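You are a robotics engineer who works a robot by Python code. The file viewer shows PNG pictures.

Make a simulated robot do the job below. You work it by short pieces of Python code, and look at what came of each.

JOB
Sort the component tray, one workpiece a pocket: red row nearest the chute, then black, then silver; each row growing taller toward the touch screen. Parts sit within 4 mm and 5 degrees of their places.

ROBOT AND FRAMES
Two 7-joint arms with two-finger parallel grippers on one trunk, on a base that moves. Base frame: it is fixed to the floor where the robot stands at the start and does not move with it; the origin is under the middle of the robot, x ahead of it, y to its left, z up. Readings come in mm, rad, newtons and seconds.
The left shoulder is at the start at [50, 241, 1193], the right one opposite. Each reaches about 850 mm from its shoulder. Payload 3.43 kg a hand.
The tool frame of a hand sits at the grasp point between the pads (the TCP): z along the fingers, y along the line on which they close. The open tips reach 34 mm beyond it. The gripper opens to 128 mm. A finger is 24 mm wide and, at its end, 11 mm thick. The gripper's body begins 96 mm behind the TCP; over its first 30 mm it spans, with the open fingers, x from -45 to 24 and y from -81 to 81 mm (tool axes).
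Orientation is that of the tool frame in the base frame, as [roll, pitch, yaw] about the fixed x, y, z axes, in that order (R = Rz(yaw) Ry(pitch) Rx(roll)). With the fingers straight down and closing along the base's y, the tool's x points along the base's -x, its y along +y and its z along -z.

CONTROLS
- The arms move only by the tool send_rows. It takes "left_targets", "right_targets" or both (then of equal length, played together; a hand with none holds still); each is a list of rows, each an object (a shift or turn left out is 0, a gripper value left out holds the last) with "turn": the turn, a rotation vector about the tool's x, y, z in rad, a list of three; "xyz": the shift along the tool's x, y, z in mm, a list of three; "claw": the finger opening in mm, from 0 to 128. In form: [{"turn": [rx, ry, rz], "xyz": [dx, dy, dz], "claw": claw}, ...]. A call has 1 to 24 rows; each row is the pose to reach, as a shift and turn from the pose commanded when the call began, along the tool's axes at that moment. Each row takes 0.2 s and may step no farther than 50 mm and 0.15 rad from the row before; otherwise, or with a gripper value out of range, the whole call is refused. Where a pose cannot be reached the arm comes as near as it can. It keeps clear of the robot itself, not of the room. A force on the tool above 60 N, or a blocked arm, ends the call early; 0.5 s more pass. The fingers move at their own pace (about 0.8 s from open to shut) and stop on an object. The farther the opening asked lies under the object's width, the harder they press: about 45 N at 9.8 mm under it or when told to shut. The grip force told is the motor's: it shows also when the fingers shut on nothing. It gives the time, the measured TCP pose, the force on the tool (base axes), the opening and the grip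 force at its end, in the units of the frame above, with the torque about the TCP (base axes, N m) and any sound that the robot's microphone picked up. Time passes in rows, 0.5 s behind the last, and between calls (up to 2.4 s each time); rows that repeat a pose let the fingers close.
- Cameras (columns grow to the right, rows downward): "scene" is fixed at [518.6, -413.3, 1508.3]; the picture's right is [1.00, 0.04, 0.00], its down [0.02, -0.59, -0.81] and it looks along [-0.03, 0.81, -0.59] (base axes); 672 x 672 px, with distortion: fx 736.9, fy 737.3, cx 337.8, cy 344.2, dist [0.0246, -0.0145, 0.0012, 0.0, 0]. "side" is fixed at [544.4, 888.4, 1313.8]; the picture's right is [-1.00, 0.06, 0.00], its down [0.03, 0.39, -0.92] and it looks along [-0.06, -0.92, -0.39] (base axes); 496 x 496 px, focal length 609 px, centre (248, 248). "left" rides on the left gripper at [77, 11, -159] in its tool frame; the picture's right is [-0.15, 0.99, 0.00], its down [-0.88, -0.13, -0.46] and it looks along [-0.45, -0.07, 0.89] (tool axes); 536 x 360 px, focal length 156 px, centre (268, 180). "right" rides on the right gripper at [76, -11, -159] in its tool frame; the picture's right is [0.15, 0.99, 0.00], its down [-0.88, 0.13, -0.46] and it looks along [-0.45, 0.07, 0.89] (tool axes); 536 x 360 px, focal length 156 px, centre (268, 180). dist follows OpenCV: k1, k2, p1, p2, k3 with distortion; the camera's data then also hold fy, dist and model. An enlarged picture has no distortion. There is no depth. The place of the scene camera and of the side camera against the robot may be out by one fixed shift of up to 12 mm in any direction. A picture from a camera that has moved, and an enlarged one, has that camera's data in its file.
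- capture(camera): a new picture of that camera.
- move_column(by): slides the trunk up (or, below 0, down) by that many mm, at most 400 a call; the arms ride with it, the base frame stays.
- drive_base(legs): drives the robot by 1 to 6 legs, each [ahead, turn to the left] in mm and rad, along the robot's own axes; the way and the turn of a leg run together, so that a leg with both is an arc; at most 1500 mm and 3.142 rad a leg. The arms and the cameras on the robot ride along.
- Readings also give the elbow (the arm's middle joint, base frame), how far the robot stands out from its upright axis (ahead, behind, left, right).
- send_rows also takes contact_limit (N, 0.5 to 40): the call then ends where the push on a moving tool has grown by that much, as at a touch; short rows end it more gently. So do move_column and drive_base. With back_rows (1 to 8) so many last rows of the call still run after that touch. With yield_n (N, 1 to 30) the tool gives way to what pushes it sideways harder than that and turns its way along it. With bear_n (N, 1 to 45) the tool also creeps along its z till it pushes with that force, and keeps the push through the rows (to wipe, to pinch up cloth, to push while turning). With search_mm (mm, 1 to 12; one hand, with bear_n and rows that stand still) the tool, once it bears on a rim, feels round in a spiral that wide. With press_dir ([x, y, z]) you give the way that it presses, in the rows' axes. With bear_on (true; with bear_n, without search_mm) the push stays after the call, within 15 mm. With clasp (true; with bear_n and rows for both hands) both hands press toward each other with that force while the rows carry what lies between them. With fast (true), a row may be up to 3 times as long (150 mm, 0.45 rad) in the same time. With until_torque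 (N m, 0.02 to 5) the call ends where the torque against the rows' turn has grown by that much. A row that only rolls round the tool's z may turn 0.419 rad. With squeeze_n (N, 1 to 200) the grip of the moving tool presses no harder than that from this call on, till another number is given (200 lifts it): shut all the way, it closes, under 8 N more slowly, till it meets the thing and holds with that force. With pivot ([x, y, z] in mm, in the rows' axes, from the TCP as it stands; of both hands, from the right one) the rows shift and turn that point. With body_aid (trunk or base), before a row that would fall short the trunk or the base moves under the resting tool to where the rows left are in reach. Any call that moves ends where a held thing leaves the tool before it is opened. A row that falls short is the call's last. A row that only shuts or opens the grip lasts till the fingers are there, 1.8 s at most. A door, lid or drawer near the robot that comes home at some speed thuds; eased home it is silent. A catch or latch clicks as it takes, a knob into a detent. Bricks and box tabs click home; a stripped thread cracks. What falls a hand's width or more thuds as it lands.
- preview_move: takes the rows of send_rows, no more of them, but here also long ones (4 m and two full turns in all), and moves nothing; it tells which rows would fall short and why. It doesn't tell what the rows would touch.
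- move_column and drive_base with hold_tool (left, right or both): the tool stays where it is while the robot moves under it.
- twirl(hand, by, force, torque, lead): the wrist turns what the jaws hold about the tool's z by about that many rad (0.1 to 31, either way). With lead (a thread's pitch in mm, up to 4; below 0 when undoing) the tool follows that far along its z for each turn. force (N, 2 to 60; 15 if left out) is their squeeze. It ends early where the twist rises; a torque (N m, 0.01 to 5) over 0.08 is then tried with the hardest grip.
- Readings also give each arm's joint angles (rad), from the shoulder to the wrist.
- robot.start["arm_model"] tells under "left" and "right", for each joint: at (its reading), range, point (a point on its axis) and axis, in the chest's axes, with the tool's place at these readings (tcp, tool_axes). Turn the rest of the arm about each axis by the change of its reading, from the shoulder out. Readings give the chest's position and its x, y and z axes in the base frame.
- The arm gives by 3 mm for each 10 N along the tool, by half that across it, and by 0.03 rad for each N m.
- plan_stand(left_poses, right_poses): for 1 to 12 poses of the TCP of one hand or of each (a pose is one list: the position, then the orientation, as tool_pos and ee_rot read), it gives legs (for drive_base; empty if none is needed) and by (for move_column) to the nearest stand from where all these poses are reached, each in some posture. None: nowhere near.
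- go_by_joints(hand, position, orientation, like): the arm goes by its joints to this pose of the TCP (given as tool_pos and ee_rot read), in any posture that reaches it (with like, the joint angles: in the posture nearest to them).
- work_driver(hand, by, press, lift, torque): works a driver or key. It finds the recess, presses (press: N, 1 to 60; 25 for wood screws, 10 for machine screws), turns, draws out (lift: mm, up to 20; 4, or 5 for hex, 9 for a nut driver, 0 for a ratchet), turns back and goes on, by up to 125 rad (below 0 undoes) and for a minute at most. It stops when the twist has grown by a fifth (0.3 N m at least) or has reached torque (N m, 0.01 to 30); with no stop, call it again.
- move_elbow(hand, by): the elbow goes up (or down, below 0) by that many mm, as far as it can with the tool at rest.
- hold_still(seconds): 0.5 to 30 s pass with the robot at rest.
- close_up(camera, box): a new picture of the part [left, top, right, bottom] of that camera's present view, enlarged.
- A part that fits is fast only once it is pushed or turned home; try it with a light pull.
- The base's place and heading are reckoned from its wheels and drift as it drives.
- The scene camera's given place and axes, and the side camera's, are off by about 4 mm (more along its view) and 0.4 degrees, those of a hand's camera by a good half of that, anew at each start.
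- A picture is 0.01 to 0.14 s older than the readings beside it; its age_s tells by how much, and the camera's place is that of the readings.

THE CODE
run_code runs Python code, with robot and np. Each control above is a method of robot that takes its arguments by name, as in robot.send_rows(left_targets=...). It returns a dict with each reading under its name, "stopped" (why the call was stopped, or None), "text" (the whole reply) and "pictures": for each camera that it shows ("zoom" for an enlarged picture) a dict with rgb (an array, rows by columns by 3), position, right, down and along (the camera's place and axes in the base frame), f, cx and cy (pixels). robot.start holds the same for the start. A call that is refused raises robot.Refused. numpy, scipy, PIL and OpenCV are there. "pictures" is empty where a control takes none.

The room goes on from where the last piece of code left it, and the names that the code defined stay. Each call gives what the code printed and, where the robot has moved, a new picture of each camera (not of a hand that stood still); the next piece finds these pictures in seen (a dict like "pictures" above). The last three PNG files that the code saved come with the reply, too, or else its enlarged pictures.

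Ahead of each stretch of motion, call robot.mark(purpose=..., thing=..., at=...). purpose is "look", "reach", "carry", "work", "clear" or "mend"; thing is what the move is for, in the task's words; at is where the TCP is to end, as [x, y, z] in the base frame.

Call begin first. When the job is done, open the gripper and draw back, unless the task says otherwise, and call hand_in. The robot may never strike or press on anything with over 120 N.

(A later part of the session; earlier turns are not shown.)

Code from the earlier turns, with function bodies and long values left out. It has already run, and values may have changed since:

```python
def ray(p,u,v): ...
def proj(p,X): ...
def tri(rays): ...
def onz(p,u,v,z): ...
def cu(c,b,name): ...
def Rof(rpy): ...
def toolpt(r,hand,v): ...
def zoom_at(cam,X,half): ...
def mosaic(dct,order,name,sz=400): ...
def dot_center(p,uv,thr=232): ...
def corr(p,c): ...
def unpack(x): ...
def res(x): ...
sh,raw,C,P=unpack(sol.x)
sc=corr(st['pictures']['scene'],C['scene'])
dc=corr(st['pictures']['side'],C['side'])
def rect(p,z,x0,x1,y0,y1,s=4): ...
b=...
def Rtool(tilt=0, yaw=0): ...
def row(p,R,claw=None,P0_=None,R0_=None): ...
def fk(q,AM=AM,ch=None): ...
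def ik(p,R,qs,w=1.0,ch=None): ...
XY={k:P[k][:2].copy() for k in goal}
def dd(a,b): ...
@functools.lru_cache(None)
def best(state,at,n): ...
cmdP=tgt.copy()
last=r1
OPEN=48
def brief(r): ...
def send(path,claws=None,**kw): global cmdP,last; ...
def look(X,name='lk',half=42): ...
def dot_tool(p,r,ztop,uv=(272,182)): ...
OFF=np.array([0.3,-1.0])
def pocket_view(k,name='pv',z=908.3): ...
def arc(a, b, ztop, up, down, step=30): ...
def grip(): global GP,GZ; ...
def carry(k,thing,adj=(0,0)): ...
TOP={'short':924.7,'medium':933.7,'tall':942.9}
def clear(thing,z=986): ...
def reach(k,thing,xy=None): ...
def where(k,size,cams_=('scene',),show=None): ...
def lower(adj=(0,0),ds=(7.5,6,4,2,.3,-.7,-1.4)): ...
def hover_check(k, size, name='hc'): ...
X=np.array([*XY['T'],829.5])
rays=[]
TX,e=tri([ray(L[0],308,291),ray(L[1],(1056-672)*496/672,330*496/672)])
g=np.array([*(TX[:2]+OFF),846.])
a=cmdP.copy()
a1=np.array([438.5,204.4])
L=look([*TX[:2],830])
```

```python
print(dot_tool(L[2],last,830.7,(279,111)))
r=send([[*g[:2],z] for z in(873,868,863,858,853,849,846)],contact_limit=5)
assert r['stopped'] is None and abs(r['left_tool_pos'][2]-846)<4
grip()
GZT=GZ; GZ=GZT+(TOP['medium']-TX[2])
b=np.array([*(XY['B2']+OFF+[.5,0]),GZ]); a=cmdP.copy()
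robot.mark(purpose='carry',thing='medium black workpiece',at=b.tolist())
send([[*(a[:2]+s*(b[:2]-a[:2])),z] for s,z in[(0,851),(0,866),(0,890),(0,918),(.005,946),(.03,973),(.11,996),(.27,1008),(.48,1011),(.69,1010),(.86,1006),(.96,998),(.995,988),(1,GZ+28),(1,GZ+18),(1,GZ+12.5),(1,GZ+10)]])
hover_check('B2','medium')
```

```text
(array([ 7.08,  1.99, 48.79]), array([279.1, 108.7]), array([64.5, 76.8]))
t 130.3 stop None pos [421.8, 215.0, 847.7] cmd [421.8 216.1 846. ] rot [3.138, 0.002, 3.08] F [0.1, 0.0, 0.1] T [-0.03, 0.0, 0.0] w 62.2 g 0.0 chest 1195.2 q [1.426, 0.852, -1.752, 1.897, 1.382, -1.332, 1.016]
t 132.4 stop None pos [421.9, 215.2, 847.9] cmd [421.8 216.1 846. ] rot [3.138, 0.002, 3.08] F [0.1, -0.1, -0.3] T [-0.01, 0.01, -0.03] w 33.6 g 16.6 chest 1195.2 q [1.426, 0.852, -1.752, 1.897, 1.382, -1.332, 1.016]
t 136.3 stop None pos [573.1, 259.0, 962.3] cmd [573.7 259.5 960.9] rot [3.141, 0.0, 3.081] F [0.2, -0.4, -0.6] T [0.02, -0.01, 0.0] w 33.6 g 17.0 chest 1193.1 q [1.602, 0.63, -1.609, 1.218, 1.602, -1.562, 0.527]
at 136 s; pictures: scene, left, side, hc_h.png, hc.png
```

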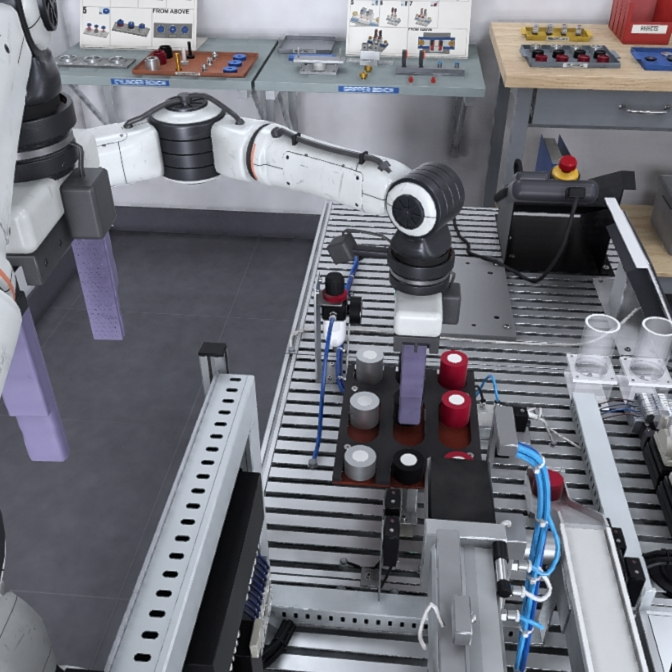

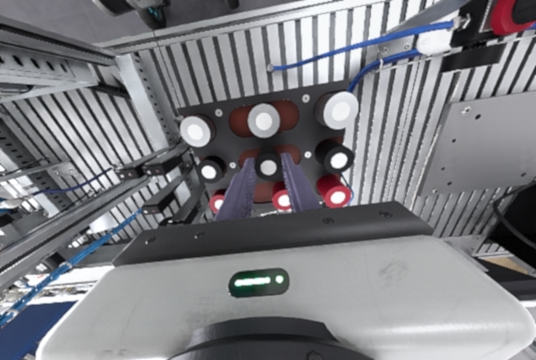

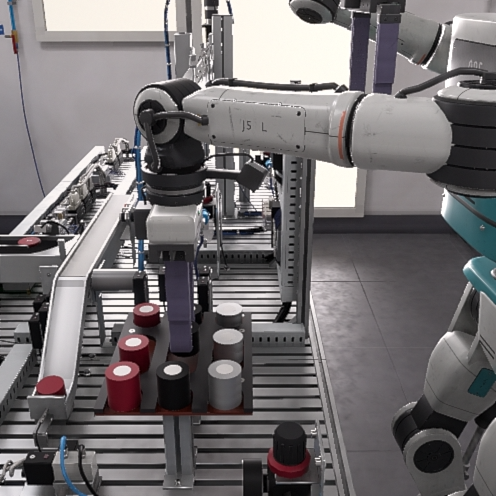

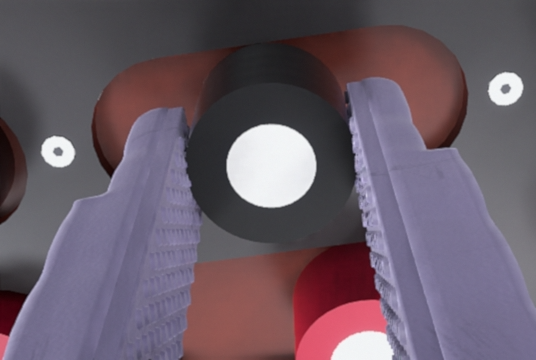

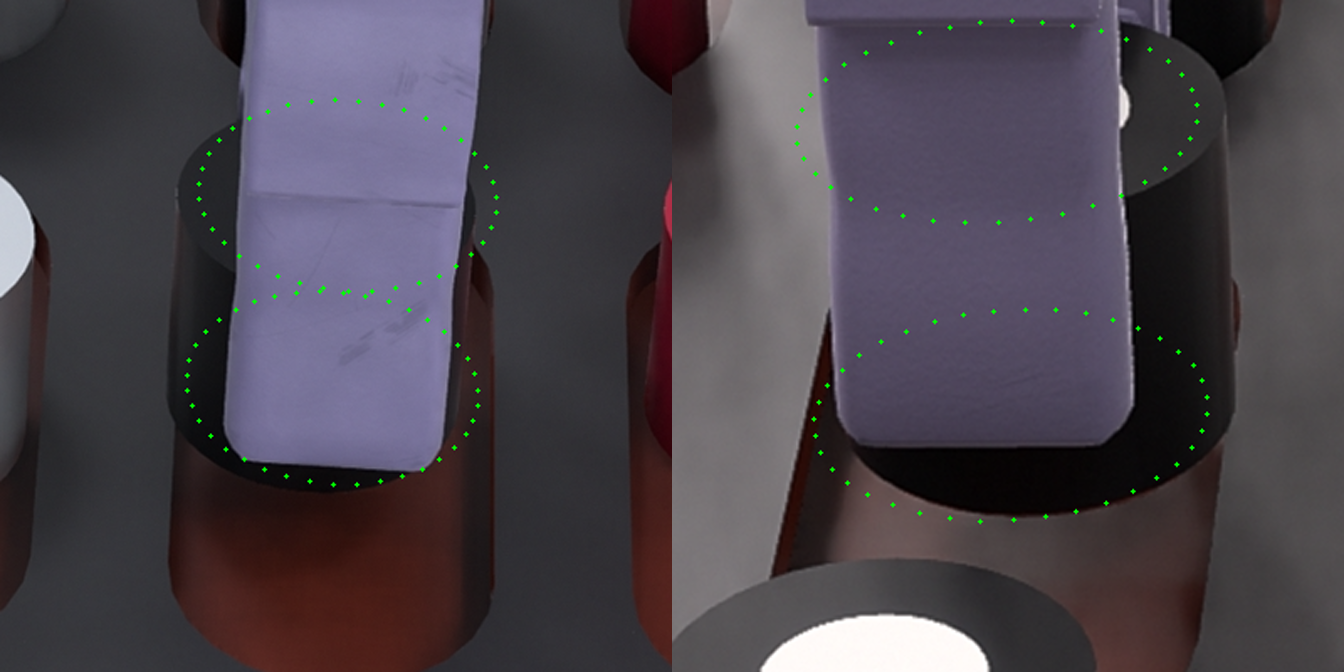

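```python
ok=lower((2.7,0.8),ds=(9,7.6,6.2,4,2,.3,-.7,-1.4))
hover_check('B2','medium')
```

```text
t 138.0 stop None pos [577.8, 259.8, 952.0] cmd [576.4 260.3 949.5] rot [3.141, 0.0, 3.081] F [-0.6, 0.1, -0.5] T [0.01, 0.01, 0.01] w 33.6 g 16.9 chest 1193.1 q [1.583, 0.621, -1.609, 1.192, 1.592, -1.545, 0.51]
height over pick height 1.1
at 138 s; pictures: scene, left, side, hc_h.png, hc.png
```

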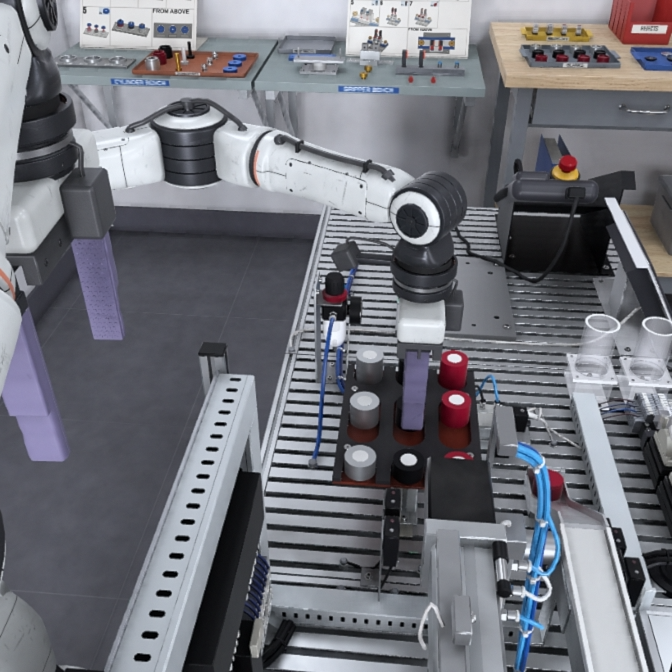

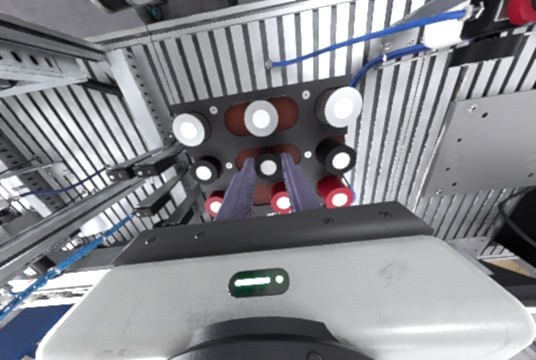

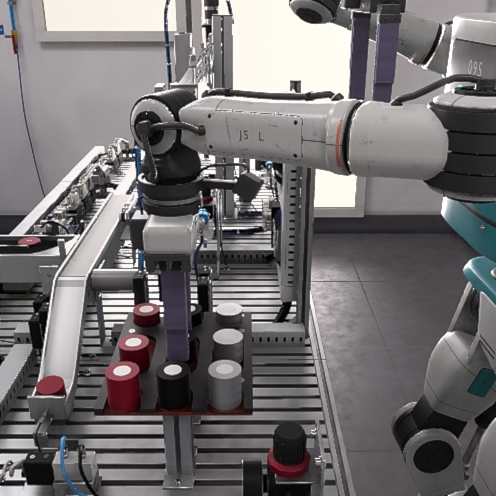

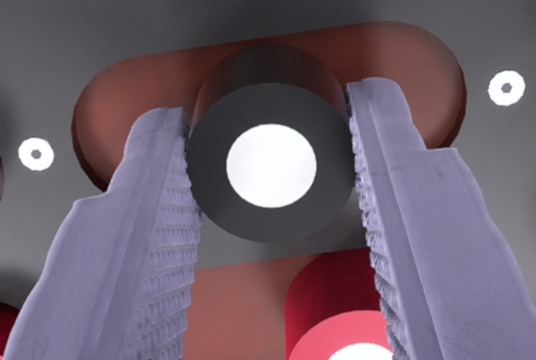

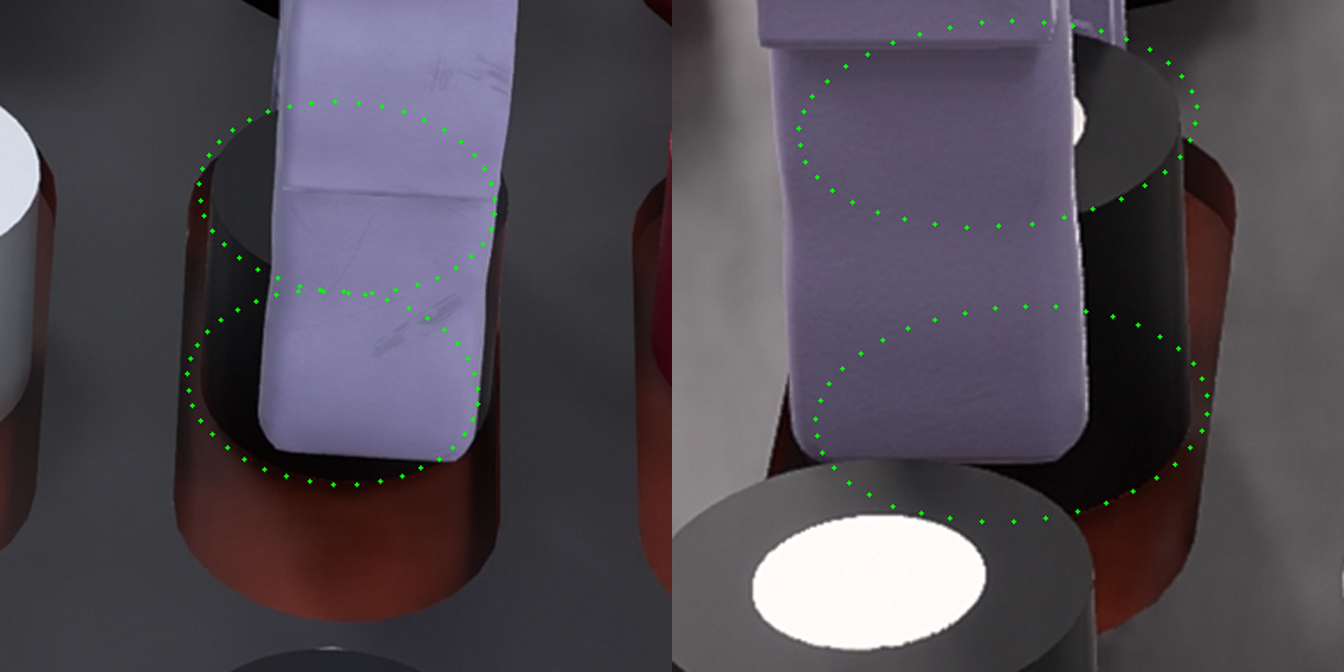

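```python
a=cmdP.copy(); e_=np.array([425,290,1075.])
robot.mark(purpose='clear',thing='medium black workpiece',at=e_.tolist())
prof=[(0,a[2]),(0,954),(0,967),(0,986),(.02,1008),(.12,1031),(.32,1050),(.56,1063),(.79,1071),(.94,1074),(1,1075)]
send([[*(a[:2]+s*(e_[:2]-a[:2])),z] for s,z in prof],[OPEN]*5+[100]*6)
final={'A1':'short','A2':'medium','A3':'tall','B1':'short','B2':'medium','B3':'tall','C1':'short','C2':'medium','C3':'tall'}
for k,s in final.items():
    X=np.array([*XY[k],TOP[s]]); rays=[]; info=[]
    for cam,base in(('scene',sc),('side',dc)):
        if (k=='C1' and cam=='scene'): continue
        u,v=proj(base,X); p=corr(robot.close_up(camera=cam,box=[float(u-45),float(v-45),float(u+45),float(v+45)])['pictures']['zoom'],C[cam])
        e=dot_center(p,proj(p,X)); dia=e[1][1]*np.linalg.norm(X-p['position'])/p['f']
        info.append((cam,(onz(p,e[0][0]+.5,e[0][1]+.5,X[2])-X)[:2].round(1).tolist(),round(float(dia),1)))
        if 16.5<dia<20: rays.append(ray(p,e[0][0]+.5,e[0][1]+.5))
    print(k,s,info,(tri(rays)[0]-X).round(1) if len(rays)==2 else None)
cu('scene',[320,335,490,505],'e0'); cu('side',[85,265,265,445],'e1');
```

```text
t 141.1 stop None pos [423.7, 288.1, 1077.7] cmd [ 425.  290. 1075.] rot [3.14, 0.003, 3.08] F [-0.5, 0.2, -0.6] T [0.02, 0.03, -0.01] w 99.8 g 0.1 chest 1194.4 q [1.836, 1.035, -1.513, 1.869, 1.784, -1.799, 0.801]
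A1 short [('scene', [0.6, 0.4], 18.0), ('side', [-11.2, -4.3], 74.9)] None
A2 medium [('scene', [-0.1, 1.3], 17.9), ('side', [-0.0, 0.8], 18.1)] [-0.   1.1  0.2]
A3 tall [('scene', [1.8, -1.2], 17.8), ('side', [1.9, -0.8], 18.2)] [ 1.9 -1.  -0.2]
B1 short [('scene', [0.4, -0.0], 17.9), ('side', [0.6, -0.6], 17.7)] [ 0.4 -0.2  0.2]
B2 medium [('scene', [1.3, 1.8], 17.7), ('side', [1.5, 1.5], 17.9)] [1.4 1.7 0.1]
B3 tall [('scene', [1.6, -1.2], 17.6), ('side', [1.7, -0.5], 18.1)] [ 1.7 -0.9 -0.2]
C1 short [('side', [0.9, 0.3], 18.0)] None
C2 medium [('scene', [1.1, 0.1], 18.0), ('side', [1.2, -0.2], 18.3)] [ 1.1 -0.   0.1]
C3 tall [('scene', [-0.2, 0.7], 17.9), ('side', [-0.0, 1.2], 18.7)] [-0.1  1.  -0.2]
at 141 s; pictures: scene, left, side, e0.png, e1.png
```

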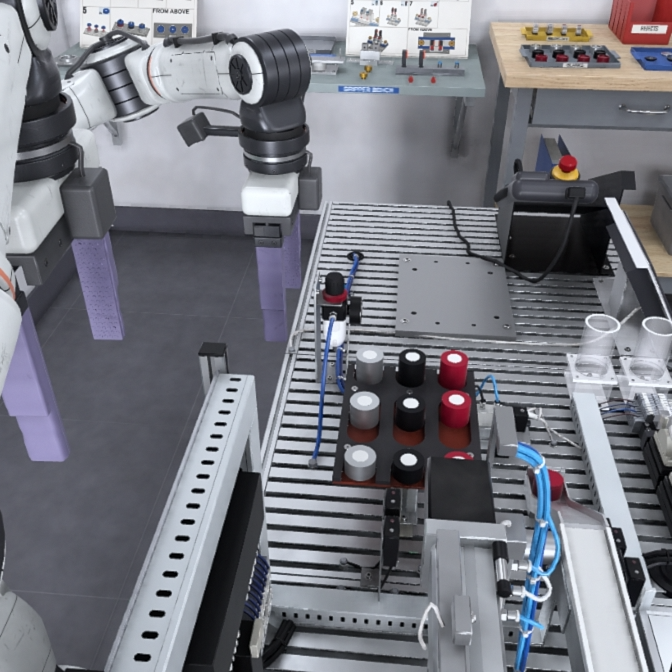

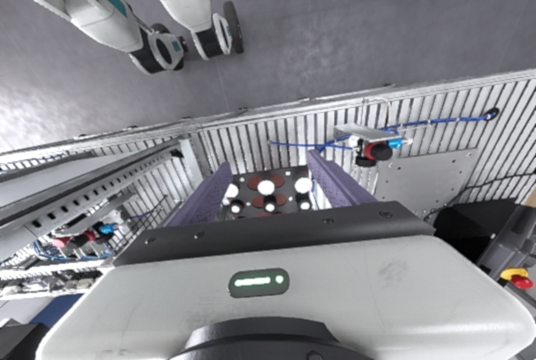

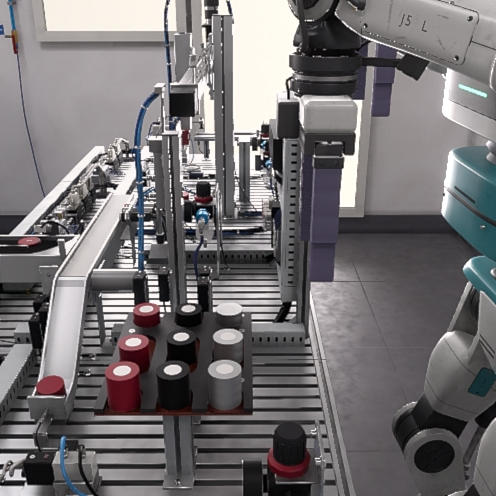

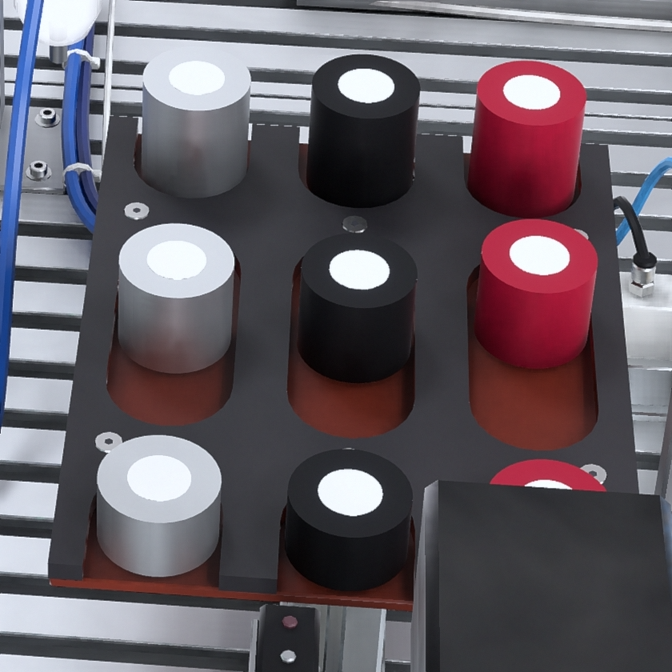

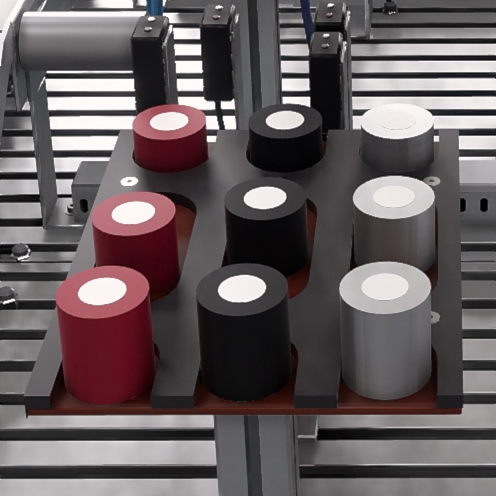

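Request:
hand_in()

```text
Handed in.
```

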